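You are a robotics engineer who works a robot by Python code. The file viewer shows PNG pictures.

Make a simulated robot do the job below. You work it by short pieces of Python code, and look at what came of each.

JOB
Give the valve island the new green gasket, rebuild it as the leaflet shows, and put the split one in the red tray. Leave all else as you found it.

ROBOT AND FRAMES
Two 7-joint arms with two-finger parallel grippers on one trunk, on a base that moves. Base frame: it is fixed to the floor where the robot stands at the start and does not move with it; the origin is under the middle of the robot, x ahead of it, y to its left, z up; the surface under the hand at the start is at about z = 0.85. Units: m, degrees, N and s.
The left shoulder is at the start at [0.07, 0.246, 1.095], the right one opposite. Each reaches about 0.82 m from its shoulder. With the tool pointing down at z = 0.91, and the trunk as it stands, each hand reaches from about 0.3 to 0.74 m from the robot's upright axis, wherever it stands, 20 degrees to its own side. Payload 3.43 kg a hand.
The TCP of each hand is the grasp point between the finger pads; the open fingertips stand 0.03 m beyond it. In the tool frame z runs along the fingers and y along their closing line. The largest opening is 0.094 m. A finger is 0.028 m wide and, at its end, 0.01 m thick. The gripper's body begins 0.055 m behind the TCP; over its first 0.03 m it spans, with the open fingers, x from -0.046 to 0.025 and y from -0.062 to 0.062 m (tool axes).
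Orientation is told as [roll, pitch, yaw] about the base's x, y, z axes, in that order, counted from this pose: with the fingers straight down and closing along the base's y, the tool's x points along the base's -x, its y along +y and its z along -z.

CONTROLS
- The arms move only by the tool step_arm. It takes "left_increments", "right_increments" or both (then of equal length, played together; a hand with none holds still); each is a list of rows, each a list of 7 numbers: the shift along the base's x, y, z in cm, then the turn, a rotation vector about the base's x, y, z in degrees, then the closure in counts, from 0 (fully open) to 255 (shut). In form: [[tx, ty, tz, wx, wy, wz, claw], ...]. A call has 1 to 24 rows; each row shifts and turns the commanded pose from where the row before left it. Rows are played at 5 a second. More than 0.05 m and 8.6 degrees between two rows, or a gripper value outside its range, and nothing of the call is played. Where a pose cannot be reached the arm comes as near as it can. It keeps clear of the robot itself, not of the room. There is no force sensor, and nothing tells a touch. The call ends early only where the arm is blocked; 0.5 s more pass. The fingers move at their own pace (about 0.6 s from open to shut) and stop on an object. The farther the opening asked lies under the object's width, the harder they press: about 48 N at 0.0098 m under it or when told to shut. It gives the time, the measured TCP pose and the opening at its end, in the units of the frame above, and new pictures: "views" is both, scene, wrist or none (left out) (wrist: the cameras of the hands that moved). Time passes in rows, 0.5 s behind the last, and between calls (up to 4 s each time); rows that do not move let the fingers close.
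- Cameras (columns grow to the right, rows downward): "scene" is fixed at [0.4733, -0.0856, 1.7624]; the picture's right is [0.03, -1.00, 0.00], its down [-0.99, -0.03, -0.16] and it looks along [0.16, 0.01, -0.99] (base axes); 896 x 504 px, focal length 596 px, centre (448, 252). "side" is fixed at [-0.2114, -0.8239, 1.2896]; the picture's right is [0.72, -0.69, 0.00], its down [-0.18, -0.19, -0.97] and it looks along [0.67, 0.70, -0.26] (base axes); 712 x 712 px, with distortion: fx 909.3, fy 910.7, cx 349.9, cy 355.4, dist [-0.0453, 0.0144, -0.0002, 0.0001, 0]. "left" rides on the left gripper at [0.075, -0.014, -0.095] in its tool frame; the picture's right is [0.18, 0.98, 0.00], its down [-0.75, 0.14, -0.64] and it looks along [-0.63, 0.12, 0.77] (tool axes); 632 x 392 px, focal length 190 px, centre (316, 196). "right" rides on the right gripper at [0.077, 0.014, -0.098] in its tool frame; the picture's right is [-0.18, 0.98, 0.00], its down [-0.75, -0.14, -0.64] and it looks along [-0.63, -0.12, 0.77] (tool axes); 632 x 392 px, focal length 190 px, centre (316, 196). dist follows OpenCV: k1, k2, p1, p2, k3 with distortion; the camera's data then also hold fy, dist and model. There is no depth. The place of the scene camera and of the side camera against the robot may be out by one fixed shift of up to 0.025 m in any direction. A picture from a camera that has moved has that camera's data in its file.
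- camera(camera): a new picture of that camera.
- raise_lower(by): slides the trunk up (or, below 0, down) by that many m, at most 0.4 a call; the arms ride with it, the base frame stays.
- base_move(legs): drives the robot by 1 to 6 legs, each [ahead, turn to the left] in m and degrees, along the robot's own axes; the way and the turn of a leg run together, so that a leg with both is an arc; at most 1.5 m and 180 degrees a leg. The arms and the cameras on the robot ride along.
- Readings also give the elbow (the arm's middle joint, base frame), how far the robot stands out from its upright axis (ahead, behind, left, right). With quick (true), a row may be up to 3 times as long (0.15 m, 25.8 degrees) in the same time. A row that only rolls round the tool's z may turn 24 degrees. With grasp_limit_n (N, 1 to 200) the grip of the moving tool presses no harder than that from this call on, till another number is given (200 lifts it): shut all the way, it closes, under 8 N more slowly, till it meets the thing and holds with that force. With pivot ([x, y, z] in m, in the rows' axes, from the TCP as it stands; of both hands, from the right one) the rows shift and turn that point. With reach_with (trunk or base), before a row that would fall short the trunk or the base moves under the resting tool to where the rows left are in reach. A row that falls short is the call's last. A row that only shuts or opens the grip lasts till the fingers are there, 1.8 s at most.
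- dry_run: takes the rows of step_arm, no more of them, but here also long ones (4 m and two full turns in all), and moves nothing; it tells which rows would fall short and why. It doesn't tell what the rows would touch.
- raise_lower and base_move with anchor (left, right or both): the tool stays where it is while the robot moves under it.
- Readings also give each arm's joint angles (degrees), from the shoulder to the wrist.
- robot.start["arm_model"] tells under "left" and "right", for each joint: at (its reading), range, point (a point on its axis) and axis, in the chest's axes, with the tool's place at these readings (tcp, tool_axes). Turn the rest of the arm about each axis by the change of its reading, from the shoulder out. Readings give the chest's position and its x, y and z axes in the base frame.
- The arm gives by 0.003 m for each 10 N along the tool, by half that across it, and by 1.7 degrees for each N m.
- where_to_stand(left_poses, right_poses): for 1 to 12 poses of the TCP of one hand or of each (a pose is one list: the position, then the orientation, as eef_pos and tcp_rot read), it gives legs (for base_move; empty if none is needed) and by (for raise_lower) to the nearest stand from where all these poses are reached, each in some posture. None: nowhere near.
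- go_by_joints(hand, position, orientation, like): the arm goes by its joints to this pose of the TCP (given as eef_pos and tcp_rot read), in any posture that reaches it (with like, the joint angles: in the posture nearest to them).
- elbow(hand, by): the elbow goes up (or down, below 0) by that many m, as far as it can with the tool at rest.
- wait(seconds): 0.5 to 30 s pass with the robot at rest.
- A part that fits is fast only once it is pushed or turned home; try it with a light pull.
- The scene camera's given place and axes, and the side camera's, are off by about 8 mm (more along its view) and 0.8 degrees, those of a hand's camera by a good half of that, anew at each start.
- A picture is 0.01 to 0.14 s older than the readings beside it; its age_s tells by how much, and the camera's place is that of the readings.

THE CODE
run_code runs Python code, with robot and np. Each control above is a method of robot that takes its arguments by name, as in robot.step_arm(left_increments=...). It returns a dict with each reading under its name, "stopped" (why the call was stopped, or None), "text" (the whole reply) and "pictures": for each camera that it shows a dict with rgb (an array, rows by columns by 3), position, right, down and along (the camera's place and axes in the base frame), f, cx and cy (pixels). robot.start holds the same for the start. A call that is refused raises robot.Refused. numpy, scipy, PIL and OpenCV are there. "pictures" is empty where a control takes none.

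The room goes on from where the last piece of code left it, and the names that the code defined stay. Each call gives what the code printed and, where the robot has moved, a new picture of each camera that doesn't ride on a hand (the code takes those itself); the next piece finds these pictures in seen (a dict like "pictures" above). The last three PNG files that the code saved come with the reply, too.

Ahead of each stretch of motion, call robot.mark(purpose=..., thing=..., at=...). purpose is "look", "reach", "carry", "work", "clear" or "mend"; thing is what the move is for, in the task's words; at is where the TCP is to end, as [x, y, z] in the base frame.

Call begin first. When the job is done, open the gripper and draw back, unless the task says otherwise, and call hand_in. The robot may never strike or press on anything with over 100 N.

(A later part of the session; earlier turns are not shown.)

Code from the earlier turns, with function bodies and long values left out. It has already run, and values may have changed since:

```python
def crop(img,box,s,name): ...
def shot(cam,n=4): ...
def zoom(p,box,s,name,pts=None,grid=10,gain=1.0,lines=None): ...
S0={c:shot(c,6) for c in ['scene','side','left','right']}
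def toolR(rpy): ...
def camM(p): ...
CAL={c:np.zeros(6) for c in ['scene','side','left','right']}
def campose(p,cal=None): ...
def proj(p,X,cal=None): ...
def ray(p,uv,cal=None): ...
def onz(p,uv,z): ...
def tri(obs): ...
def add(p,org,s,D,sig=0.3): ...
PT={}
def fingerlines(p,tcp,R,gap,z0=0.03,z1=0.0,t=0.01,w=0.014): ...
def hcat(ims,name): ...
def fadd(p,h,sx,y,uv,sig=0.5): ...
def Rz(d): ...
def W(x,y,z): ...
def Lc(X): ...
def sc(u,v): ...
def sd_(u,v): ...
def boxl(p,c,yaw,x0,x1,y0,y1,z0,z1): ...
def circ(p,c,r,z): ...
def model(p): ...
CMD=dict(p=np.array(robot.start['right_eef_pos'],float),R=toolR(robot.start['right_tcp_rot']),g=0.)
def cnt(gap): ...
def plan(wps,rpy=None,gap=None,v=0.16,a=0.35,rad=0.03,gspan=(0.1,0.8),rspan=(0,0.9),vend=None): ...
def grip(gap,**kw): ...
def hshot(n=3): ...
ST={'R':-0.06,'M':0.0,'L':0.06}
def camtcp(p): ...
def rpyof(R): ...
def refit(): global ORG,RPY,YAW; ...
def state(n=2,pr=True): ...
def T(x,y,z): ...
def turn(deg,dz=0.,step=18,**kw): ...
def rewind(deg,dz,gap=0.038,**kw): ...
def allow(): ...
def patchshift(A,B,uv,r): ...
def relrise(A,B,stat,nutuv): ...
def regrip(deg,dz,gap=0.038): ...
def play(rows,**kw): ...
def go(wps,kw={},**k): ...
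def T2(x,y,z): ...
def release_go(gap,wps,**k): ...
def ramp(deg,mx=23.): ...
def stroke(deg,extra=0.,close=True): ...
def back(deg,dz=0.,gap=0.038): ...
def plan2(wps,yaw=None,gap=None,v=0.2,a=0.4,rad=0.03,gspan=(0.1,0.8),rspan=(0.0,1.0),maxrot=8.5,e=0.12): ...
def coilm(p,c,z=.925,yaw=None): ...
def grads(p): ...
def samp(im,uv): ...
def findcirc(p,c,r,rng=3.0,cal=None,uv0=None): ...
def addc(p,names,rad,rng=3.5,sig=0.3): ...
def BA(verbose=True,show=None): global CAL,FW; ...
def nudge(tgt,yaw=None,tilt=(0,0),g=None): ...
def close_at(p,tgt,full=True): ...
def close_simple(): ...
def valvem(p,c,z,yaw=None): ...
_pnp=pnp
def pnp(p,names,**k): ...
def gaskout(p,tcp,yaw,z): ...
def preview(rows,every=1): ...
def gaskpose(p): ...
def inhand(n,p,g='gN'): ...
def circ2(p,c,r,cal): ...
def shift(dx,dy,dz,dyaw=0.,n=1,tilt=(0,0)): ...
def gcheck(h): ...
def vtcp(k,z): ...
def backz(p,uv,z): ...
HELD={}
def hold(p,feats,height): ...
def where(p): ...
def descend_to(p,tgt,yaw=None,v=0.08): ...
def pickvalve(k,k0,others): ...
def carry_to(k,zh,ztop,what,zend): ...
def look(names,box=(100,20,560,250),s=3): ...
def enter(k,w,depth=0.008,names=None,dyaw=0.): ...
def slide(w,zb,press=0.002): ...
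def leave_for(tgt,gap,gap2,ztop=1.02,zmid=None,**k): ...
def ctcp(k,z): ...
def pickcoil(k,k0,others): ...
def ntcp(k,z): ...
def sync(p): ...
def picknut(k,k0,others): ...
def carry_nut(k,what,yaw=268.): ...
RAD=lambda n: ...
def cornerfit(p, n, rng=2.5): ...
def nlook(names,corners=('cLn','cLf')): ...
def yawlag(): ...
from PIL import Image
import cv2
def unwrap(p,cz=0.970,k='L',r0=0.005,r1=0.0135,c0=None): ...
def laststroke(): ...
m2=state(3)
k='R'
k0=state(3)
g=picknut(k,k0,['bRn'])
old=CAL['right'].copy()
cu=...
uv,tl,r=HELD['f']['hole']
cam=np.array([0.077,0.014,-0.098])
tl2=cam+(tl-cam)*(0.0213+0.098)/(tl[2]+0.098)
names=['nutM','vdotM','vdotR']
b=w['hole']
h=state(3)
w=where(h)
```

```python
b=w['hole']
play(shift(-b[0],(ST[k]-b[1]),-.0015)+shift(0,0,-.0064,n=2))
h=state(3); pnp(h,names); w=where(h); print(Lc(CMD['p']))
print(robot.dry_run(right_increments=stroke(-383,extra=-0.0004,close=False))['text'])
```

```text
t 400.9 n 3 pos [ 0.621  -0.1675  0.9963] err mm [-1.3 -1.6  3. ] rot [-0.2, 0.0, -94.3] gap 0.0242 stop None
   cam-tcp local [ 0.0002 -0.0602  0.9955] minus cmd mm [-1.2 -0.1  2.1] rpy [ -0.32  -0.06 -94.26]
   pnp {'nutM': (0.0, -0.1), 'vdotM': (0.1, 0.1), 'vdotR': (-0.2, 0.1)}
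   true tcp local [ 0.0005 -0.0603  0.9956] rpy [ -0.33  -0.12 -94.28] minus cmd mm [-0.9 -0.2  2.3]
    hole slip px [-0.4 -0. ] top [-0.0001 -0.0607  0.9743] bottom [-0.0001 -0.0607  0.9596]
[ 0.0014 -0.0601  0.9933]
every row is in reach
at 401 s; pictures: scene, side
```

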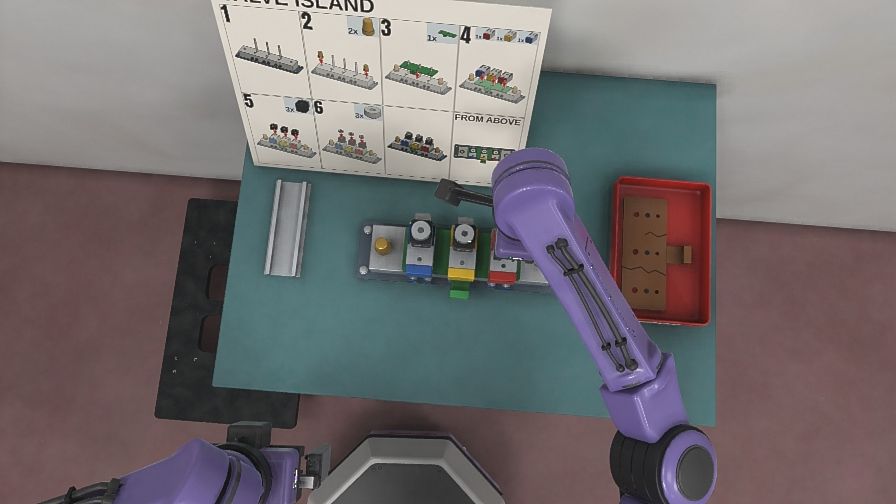

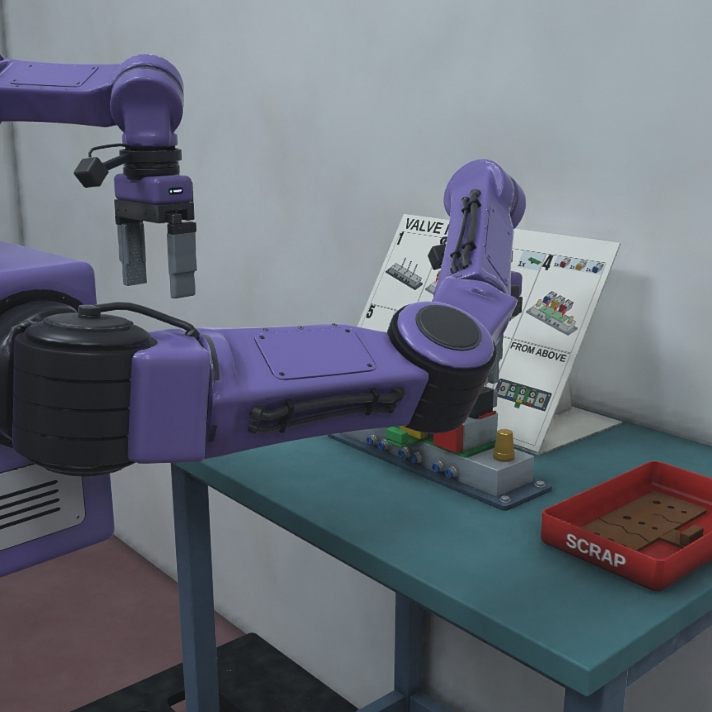

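```python
robot.mark(purpose='work',thing='nut on the red valve: screw it down',at=W(0,-.06,.990).tolist())
play(stroke(-383,extra=-0.0003,close=False))
h=state(3); pnp(h,['nutM','nutL']); w=where(h); print(Lc(CMD['p']),CMD['yaw'],yawlag()); allow()
s1=shot('side',4)
ims=[np.array(Image.fromarray(np.clip(p['rgb'],0,255).astype(np.uint8)).crop((385,340,505,430)).resize((720,540),Image.BICUBIC)) for p in (S0['side'],s1)]
Image.fromarray(np.hstack(ims)).save('b.png')
```

```text
t 404.9 n 18 pos [ 0.6207 -0.1672  0.9945] err mm [-1.6 -1.3  2.8] rot [0.0, -0.2, -117.5] gap 0.0242 stop None
   cam-tcp local [-0.0009 -0.0623  0.9939] minus cmd mm [-2.2 -2.2  2.2] rpy [  -0.2    -0.25 -117.43]
   pnp {'nutM': (-0.0, -0.1)}
   true tcp local [-0.0004 -0.0606  0.9935] rpy [  -0.22   -0.18 -117.45] minus cmd mm [-1.8 -0.4  1.8]
    hole slip px [-0.1 -0.1] top [-0.001  -0.0607  0.9722] bottom [-0.0011 -0.0608  0.9575]
[ 0.0014 -0.0601  0.9917] -116.99999999999994 -0.5000000000000568
['right_joint angles: [126.3, 12.0, 35.5, 62.5, -9.3, -90.1, 169.0]', 'right_elbow: [0.3131, -0.289, 1.2493]', "right joints allow a turn about the tool's z of: [30.0, -360.0]"]
at 405 s; pictures: scene, side, b.png
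```

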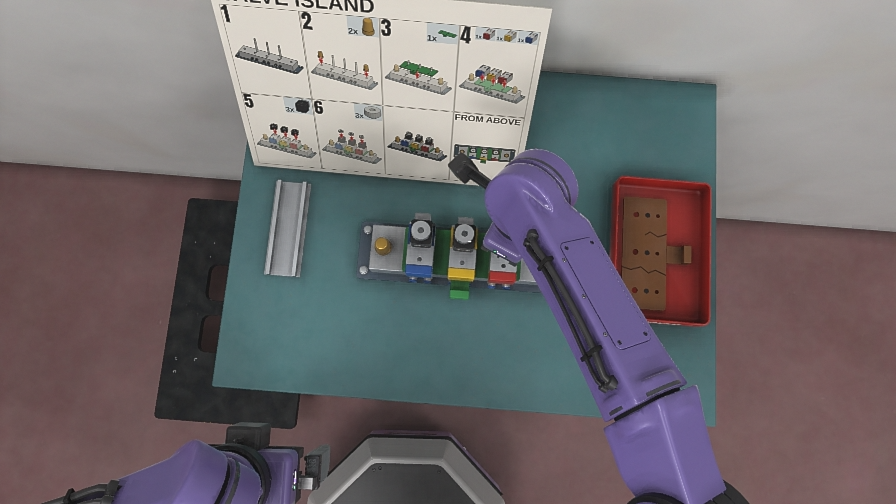

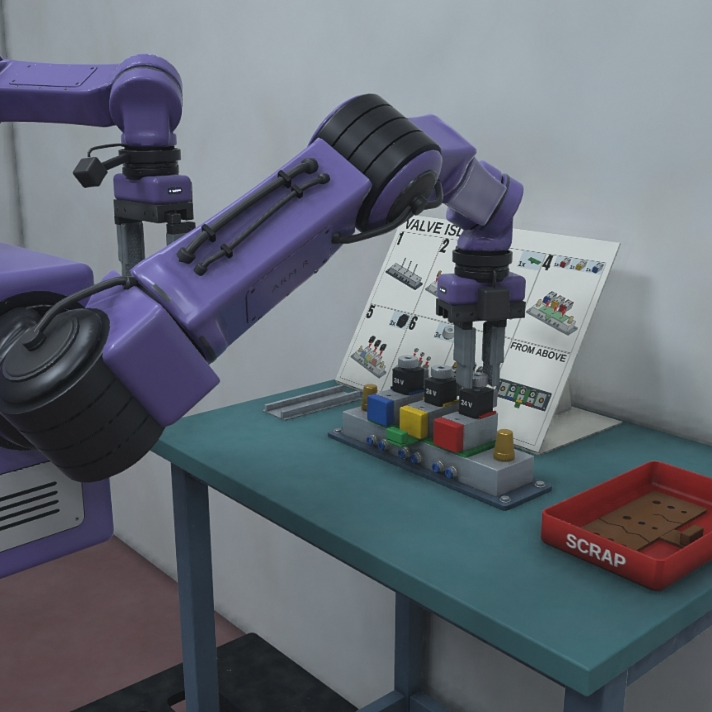

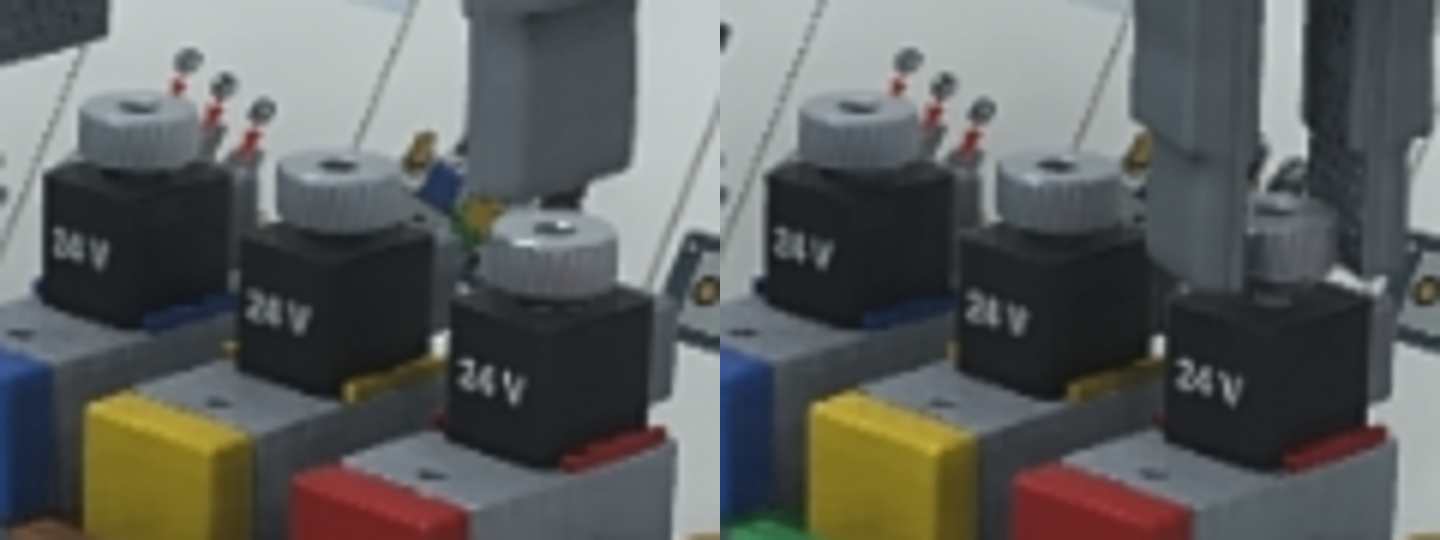

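```python
play(back(383,dz=0.0025))
h=state(3); pnp(h,names); uv=findcirc(h,W(0,-.06,.9735),.0046,5)[0]; print(uv)
assert np.abs(uv-[316.8,170.5]).max()<2.5
play(stroke(-383)); print(yawlag())
play(back(383))
play(stroke(-383)); print(yawlag())
play(back(383))
h=state(3); pnp(h,names); print(findcirc(h,W(0,-.06,.971),.0046,5)[0]); print(CMD['yaw'],Lc(CMD['p']))
```

```text
t 409.5 n 19 pos [ 0.6221 -0.165   0.995 ] err mm [-0.2  0.9  0.8] rot [-0.2, 0.1, -94.2] gap 0.0381 stop None
   cam-tcp local [ 0.0011 -0.06    0.9957] minus cmd mm [-0.2  0.1  1.6] rpy [ -0.4    0.04 -94.14]
   pnp {'nutM': (-0.1, -0.1), 'vdotM': (0.3, 0.1), 'vdotR': (-0.2, 0.0)}
   true tcp local [ 0.0011 -0.0592  0.9952] rpy [ -0.38   0.03 -94.16] minus cmd mm [-0.2  1.   1. ]
[316.0291 170.9681]
t 414.1 n 19 pos [ 0.6215 -0.165   0.9933] err mm [-0.8  0.9  0.4] rot [-0.3, 0.3, -117.5] gap 0.0244 stop None
-0.5000000000000568
t 418.7 n 19 pos [ 0.6218 -0.1653  0.9925] err mm [-0.5  0.6 -0.4] rot [-0.1, -0.1, -93.9] gap 0.0383 stop None
t 423.2 n 19 pos [ 0.6214 -0.1647  0.9917] err mm [-0.9  1.2  0.2] rot [-0.3, 0.0, -117.3] gap 0.0245 stop None
-0.3000000000000682
t 427.9 n 19 pos [ 0.6218 -0.165   0.9918] err mm [-0.5  0.9  0.3] rot [-0.3, 0.0, -94.2] gap 0.0375 stop None
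   cam-tcp local [ 0.001  -0.0593  0.9912] minus cmd mm [-0.4  0.8 -0.3] rpy [ -0.36  -0.01 -94.03]
   pnp {'nutM': (0.0, -0.0), 'vdotM': (0.1, -0.2), 'vdotR': (-0.2, 0.6)}
   true tcp local [ 0.0012 -0.0593  0.992 ] rpy [ -0.36  -0.05 -94.07] minus cmd mm [-0.2  0.9  0.5]
[315.8582 171.2175]
266.0 [ 0.0014 -0.0601  0.9915]
at 428 s; pictures: scene, side
```

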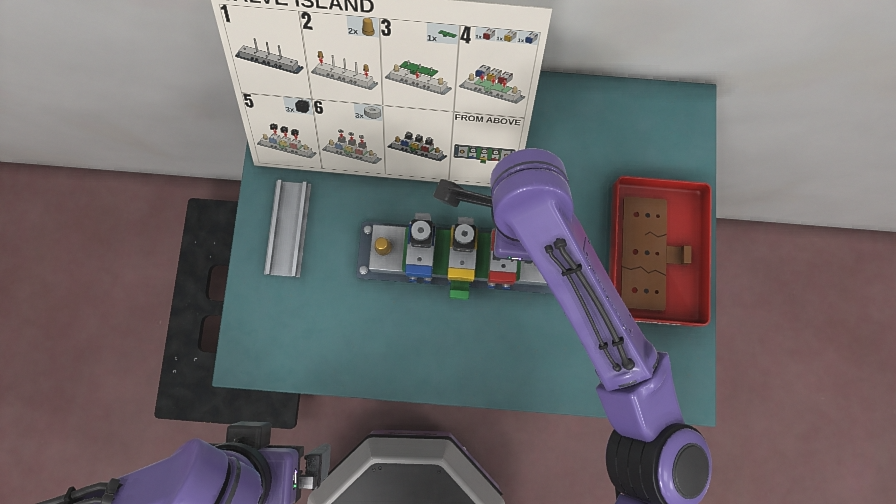

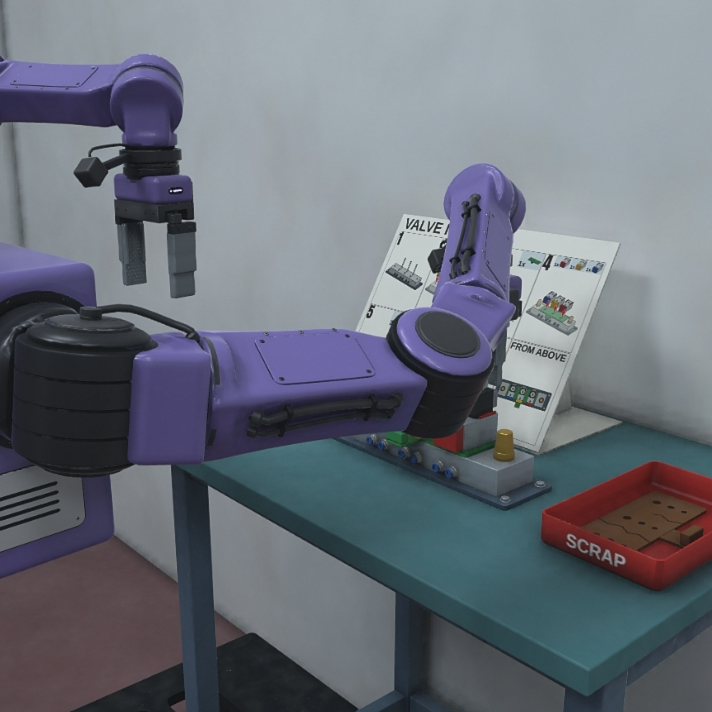

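```python
play(laststroke()); print(CMD['yaw'],yawlag())
r1=state(3); pnp(r1,['nutM','vdotM','vdotR']); print(findcirc(r1,W(0,-.06,.970),.0046,5)[0])
zoom(r1,(116,0,516,260),3,'a.png',gain=1.4)
```

```text
t 432.4 n 19 pos [ 0.6213 -0.1655  0.99  ] err mm [-1.   0.4 -0.5] rot [-0.3, 0.2, -62.3] gap 0.0242 stop None
-63.0 0.6999999999999886
   cam-tcp local [ 0.0007 -0.0605  0.99  ] minus cmd mm [-0.7 -0.3 -0.6] rpy [ -0.26   0.16 -62.18]
   pnp {'nutM': (0.1, -0.2), 'vdotM': (0.1, 0.2), 'vdotR': (-0.4, -0.1)}
   true tcp local [ 0.0001 -0.0591  0.9899] rpy [ -0.29   0.17 -62.21] minus cmd mm [-1.3  1.  -0.7]
[316.9523 171.2138]
at 432 s; pictures: scene, side, a.png
```

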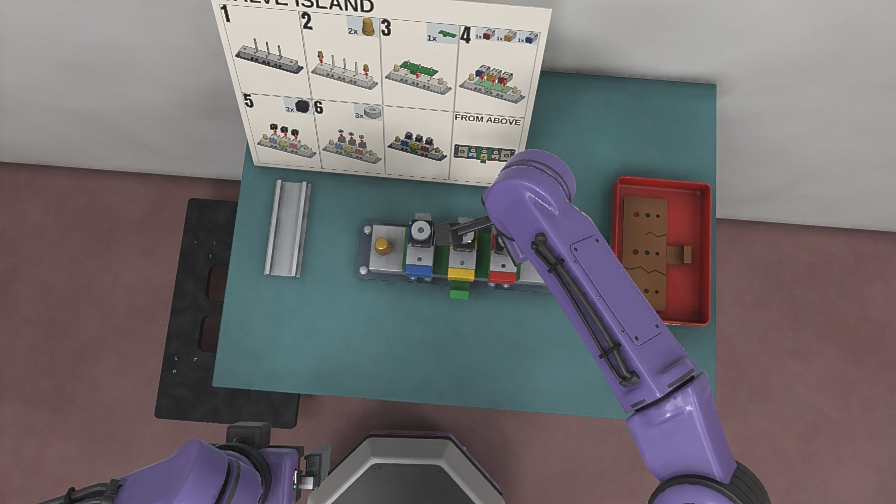

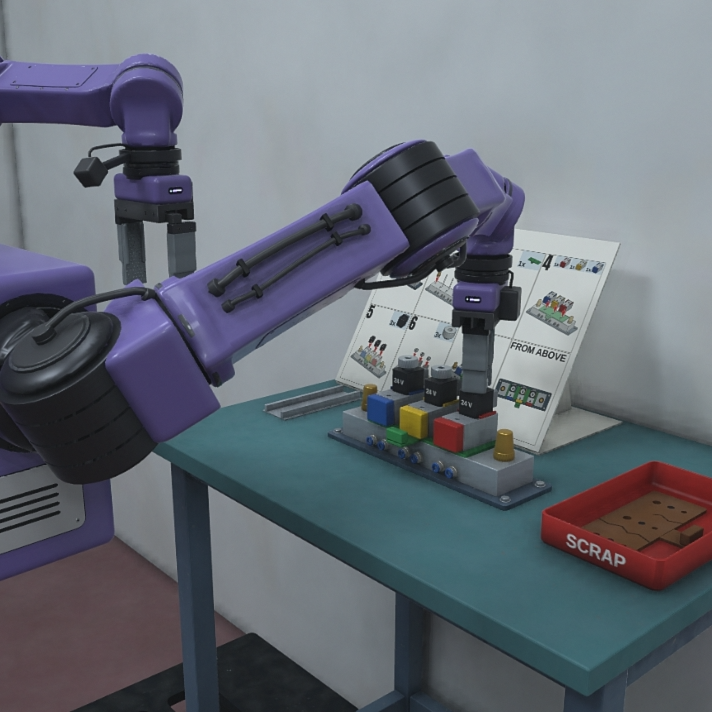

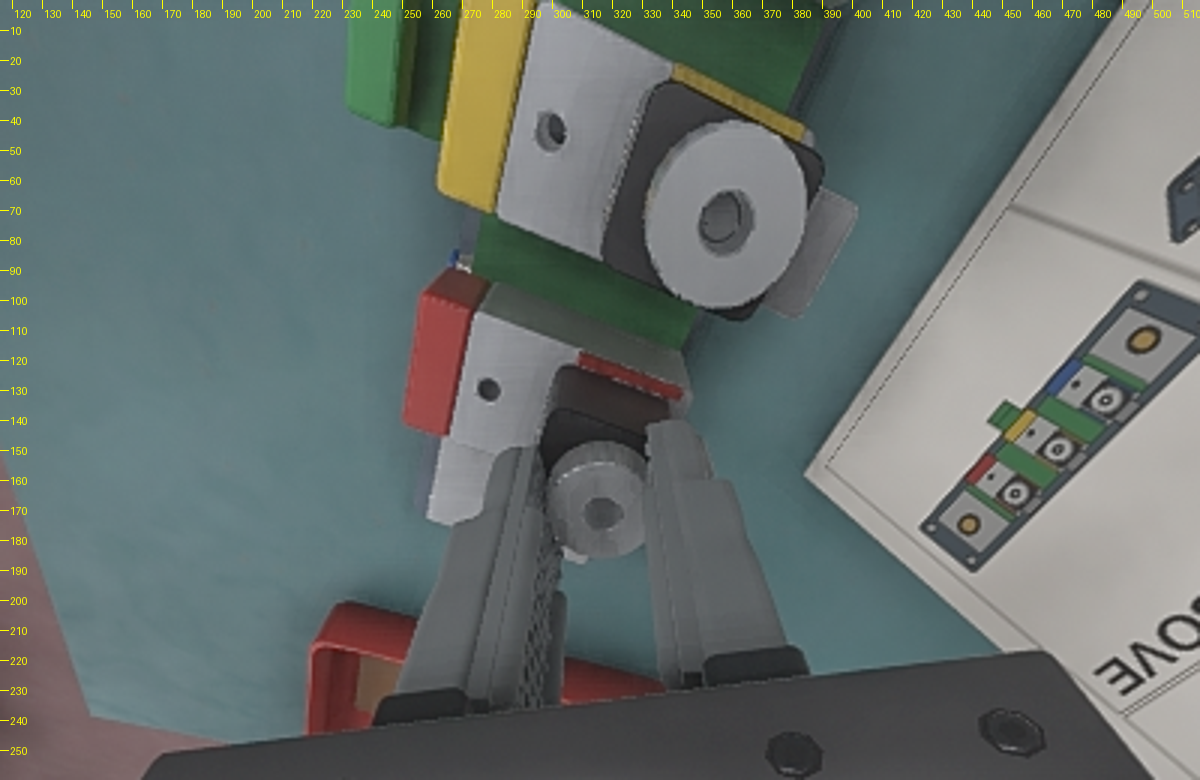

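```python
robot.mark(purpose='work',thing='nut on the red valve: light pull check',at=W(0,-.06,.992).tolist())
play(shift(0,0,.004,n=2))
r2=state(3); pnp(r2,['nutM','vdotM','vdotR']); print(findcirc(r2,W(0,-.06,.970),.0046,5)[0],yawlag())
print(robot.start['right_eef_pos'],robot.start['right_tcp_rot'],robot.start['right_finger_gap'])
```

```text
t 433.0 n 2 pos [ 0.6213 -0.1655  0.99  ] err mm [-1.   0.4 -4.5] rot [-0.2, 0.3, -62.6] gap 0.0242 stop None
   cam-tcp local [ 0.001  -0.0592  0.9894] minus cmd mm [-0.4  0.9 -5.1] rpy [ -0.35   0.3  -62.52]
   pnp {'nutM': (0.0, -0.2), 'vdotM': (0.2, 0.1), 'vdotR': (-0.4, 0.1)}
   true tcp local [ 0.0002 -0.0591  0.9898] rpy [ -0.42   0.26 -62.55] minus cmd mm [-1.2  1.  -4.8]
[316.9375 171.1077] 0.4000000000000057
[0.3854, -0.2955, 1.099] [-0.1, 0.0, 0.1] 0.094
at 433 s; pictures: scene, side
```

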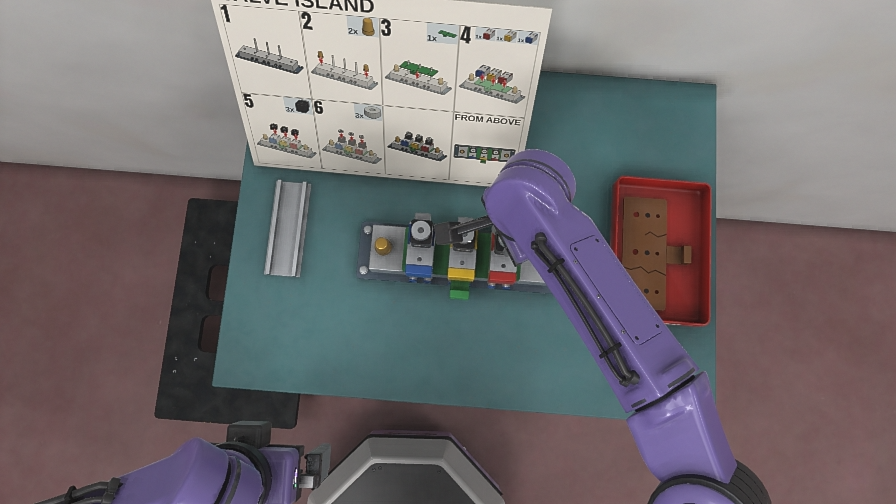

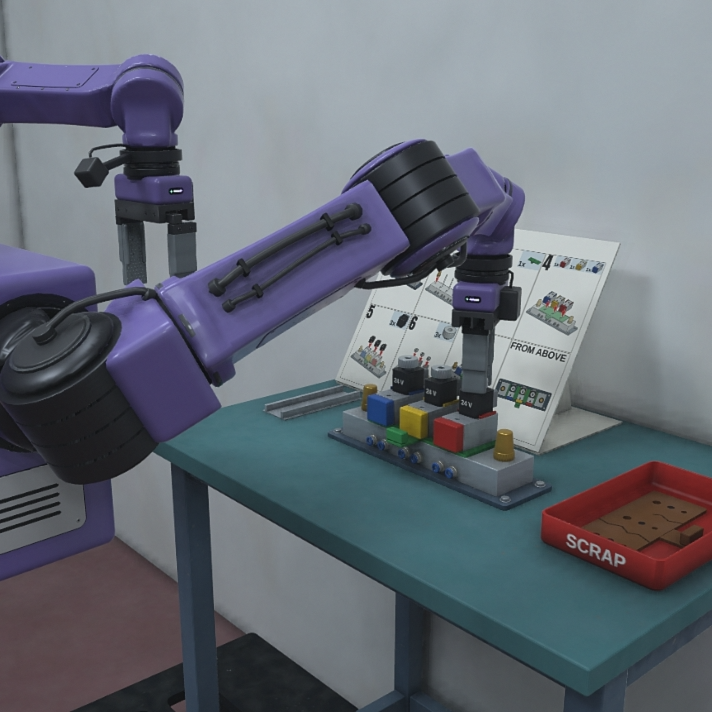

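```python
home=np.array([0.3854,-0.2955,1.105]); c=CMD['p'].copy()
g_=float(round(cnt(0.042))); CMD['g']=g_
rows=[[0,0,0,0,0,0,g_]]+plan2([np.array([c[0],c[1],1.06]),home],yaw=0.,gap=0.094,rad=[0.04],gspan=(0.35,0.85),rspan=(0.25,0.97),v=0.2,a=0.35)
rows[-1][6]=0.
t=robot.dry_run(right_increments=rows[:24])['text']; print(len(rows),t)
assert 'every row is in reach' in t
robot.mark(purpose='clear',thing='rebuilt valve island',at=home.tolist())
play(rows)
F={c_:shot(c_,5) for c_ in ('side','scene')}
def cr(p,box,s): return Image.fromarray(np.clip(p['rgb'],0,255).astype(np.uint8)).crop(box).resize((int((box[2]-box[0])*s),int((box[3]-box[1])*s)),Image.BICUBIC)
hcat([cr(p,(320,340,560,520),3.4) for p in (S0['side'],F['side'])],'a.png')
Image.fromarray(np.vstack([np.array(cr(p,(240,120,730,340),2.6)) for p in (S0['scene'],F['scene'])])).save('b.png')
f=state(4); zoom(f,(116,0,516,260),3,'c.png',gain=1.3,grid=0)
```

```text
13 every row is in reach
t 436.3 n 13 pos [ 0.3845 -0.2955  1.1052] err mm [-0.9  0.   0.2] rot [0.0, -0.5, -0.1] gap 0.0926 stop None
   cam-tcp local [-0.2291 -0.2007  1.1057] minus cmd mm [-0.2  0.6  0.7] rpy [ 0.04 -0.42 -0.08]
at 436 s; pictures: scene, side, a.png, b.png, c.png
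```

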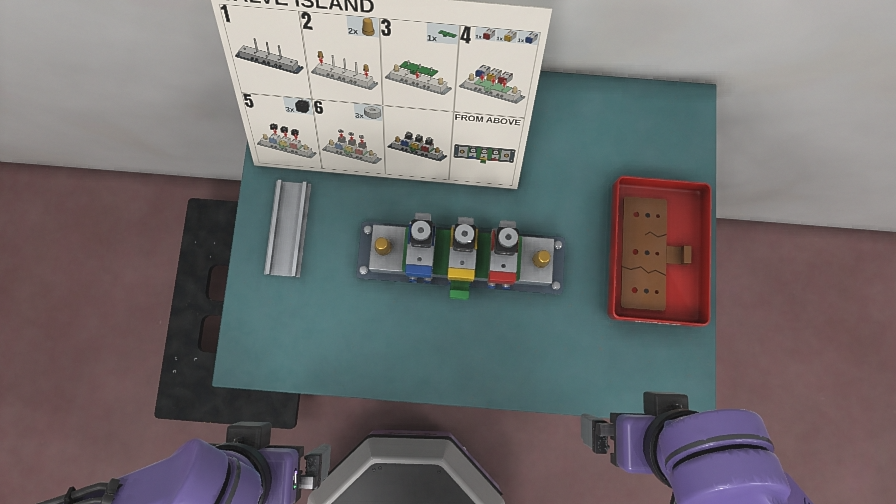

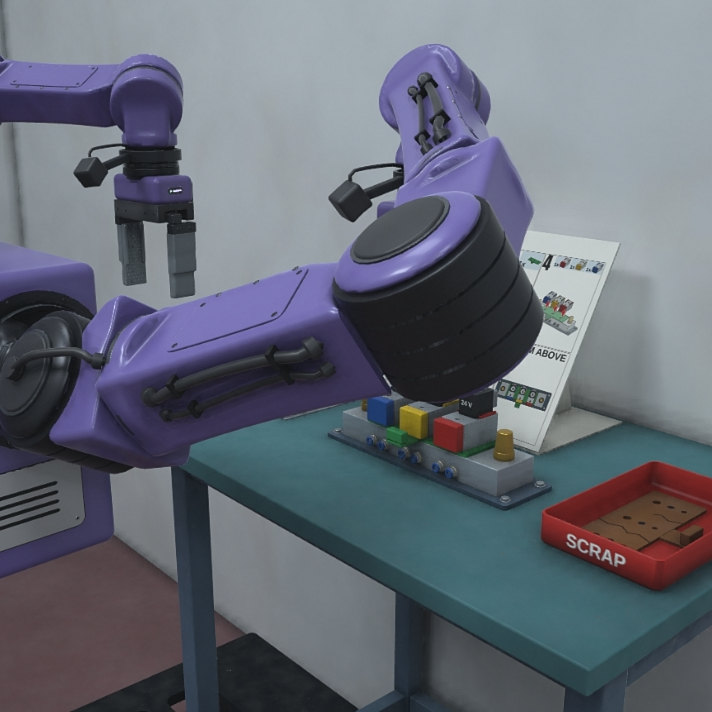

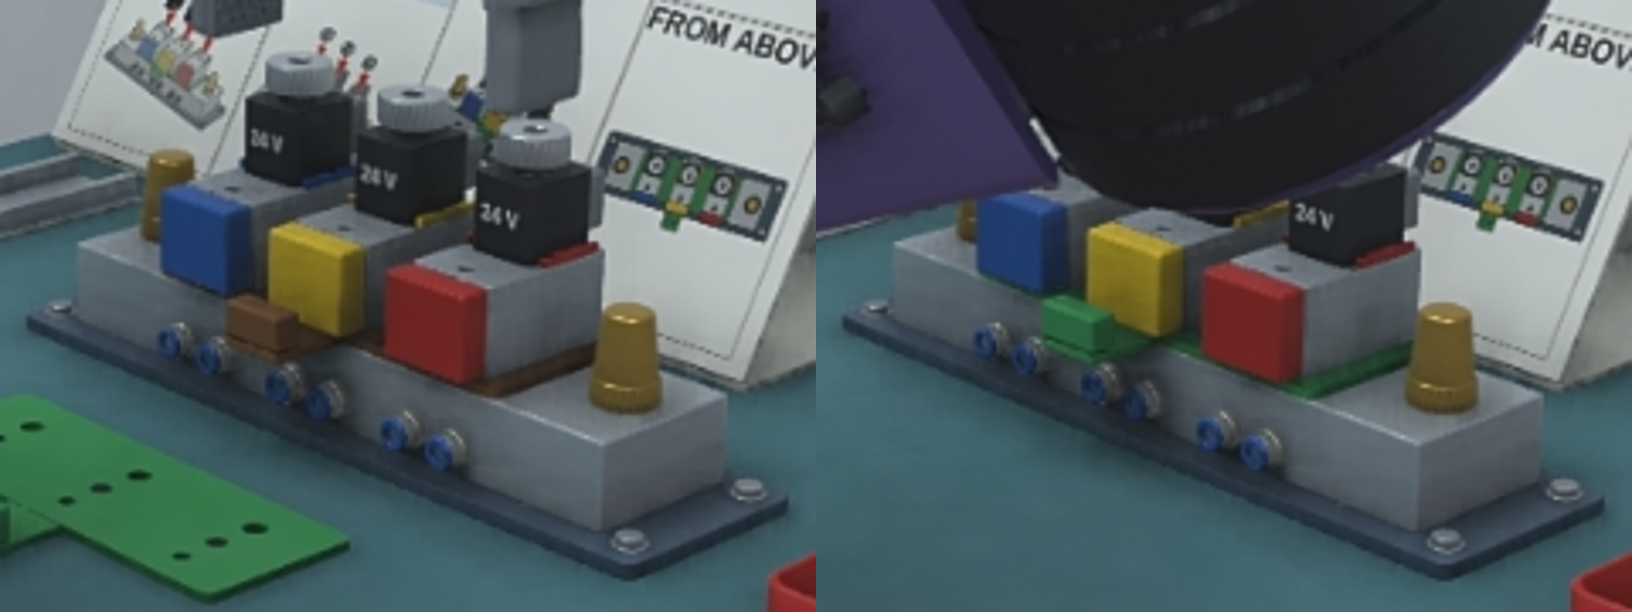

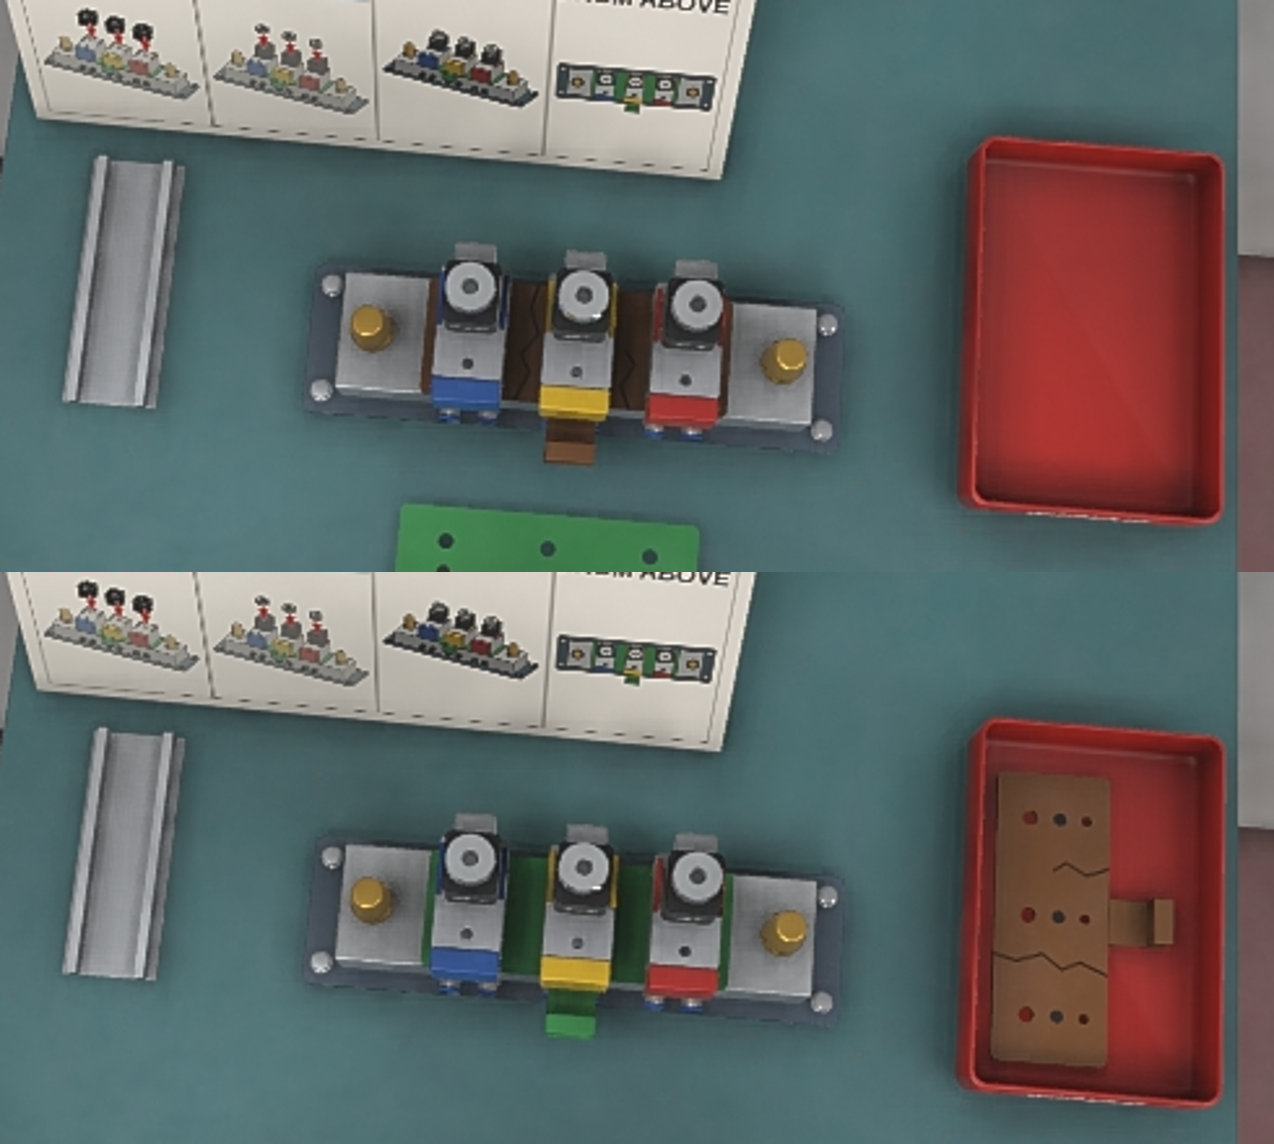

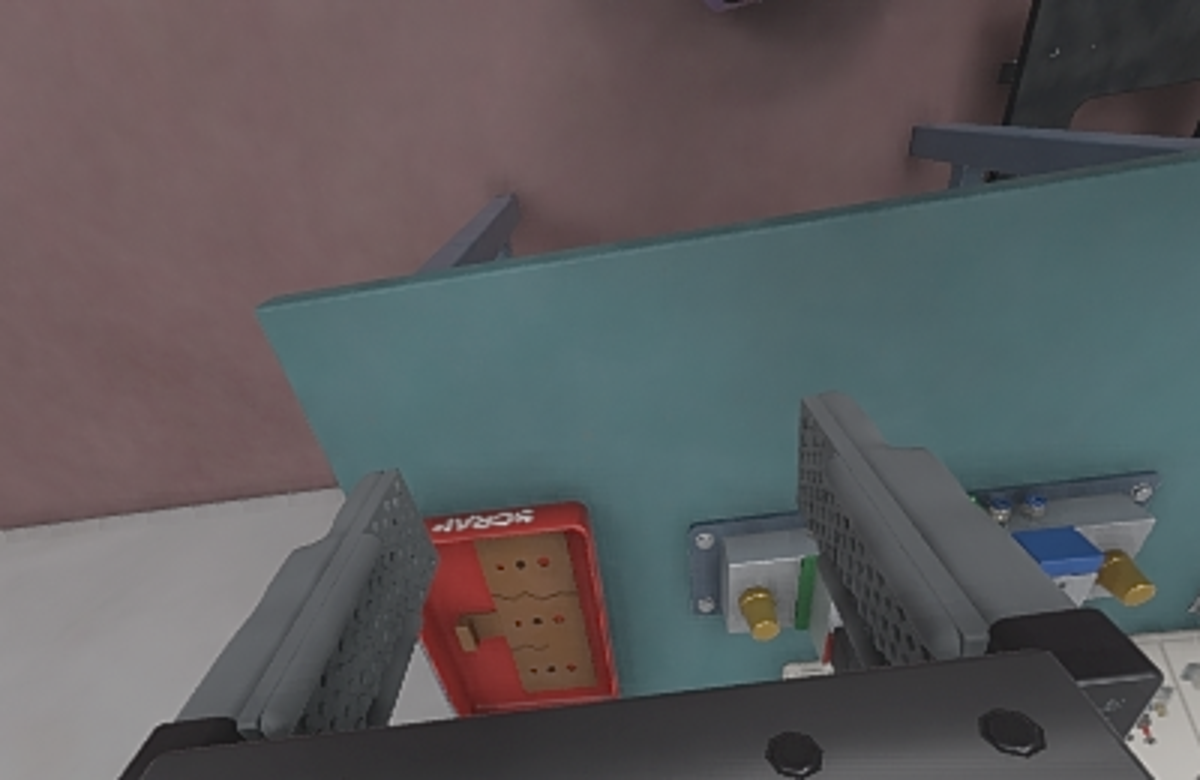

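```python
for nm,p,kk in (('M',m2,'M'),('R',r2,'R')):
    uv=findcirc(p,W(0,ST[kk],.970),.0046,5)[0]
    zs=np.arange(.964,.977,.0001); e=[np.linalg.norm(proj(p,W(0,ST[kk],z),{'right':CAL['right']+p['d']})[0]-uv) for z in zs]
    print(nm,'nut top z',round(zs[np.argmin(e)],4),round(min(e),2))
def sh(a,b,c,r=9):
    A=a['rgb'].astype(np.float32).mean(2); B=b['rgb'].astype(np.float32).mean(2)
    T=cv2.getRectSubPix(A,(2*r+1,2*r+1),c); best=(-1,)
    for dx in np.arange(-1.5,1.51,.05):
        for dy in np.arange(-1.5,1.51,.05):
            q=np.corrcoef(T.ravel(),cv2.getRectSubPix(B,(2*r+1,2*r+1),(c[0]+dx,c[1]+dy)).ravel())[0,1]
            if q>best[0]: best=(round(q,4),round(dx,2),round(dy,2))
    return best
for n,c_ in (('nutL',(420.5,230.)),('nutM',(464.5,233.5)),('nutR',(508.,237.)),('silL',(381.5,245.)),('silR',(543.,257.5))): print(n,sh(S0['scene'],F['scene'],c_))
Lf=shot('left',4); Image.fromarray(np.clip(Lf['rgb'],0,255).astype(np.uint8)).resize((1264,784),Image.BICUBIC).save('a.png')
```

```text
M nut top z 0.97 0.45
R nut top z 0.9699 0.49
nutL (np.float64(0.9976), np.float64(0.0), np.float64(0.05))
nutM (np.float64(0.9909), np.float64(0.0), np.float64(0.0))
nutR (np.float64(0.994), np.float64(-0.05), np.float64(0.0))
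silL (np.float64(0.9995), np.float64(0.0), np.float64(0.0))
silR (np.float64(0.9993), np.float64(0.0), np.float64(0.0))
at 436 s; pictures: a.png
```

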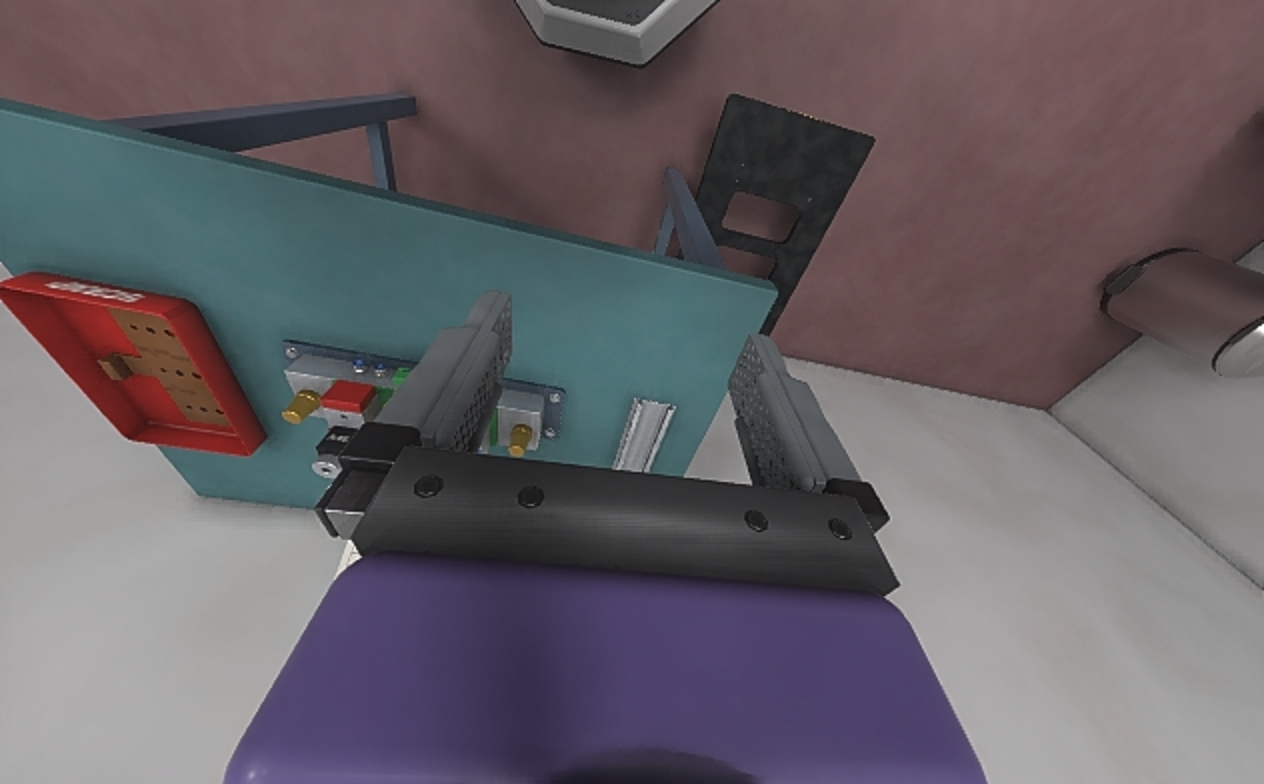

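Request:
hand_in()

```text
Handed in.
```

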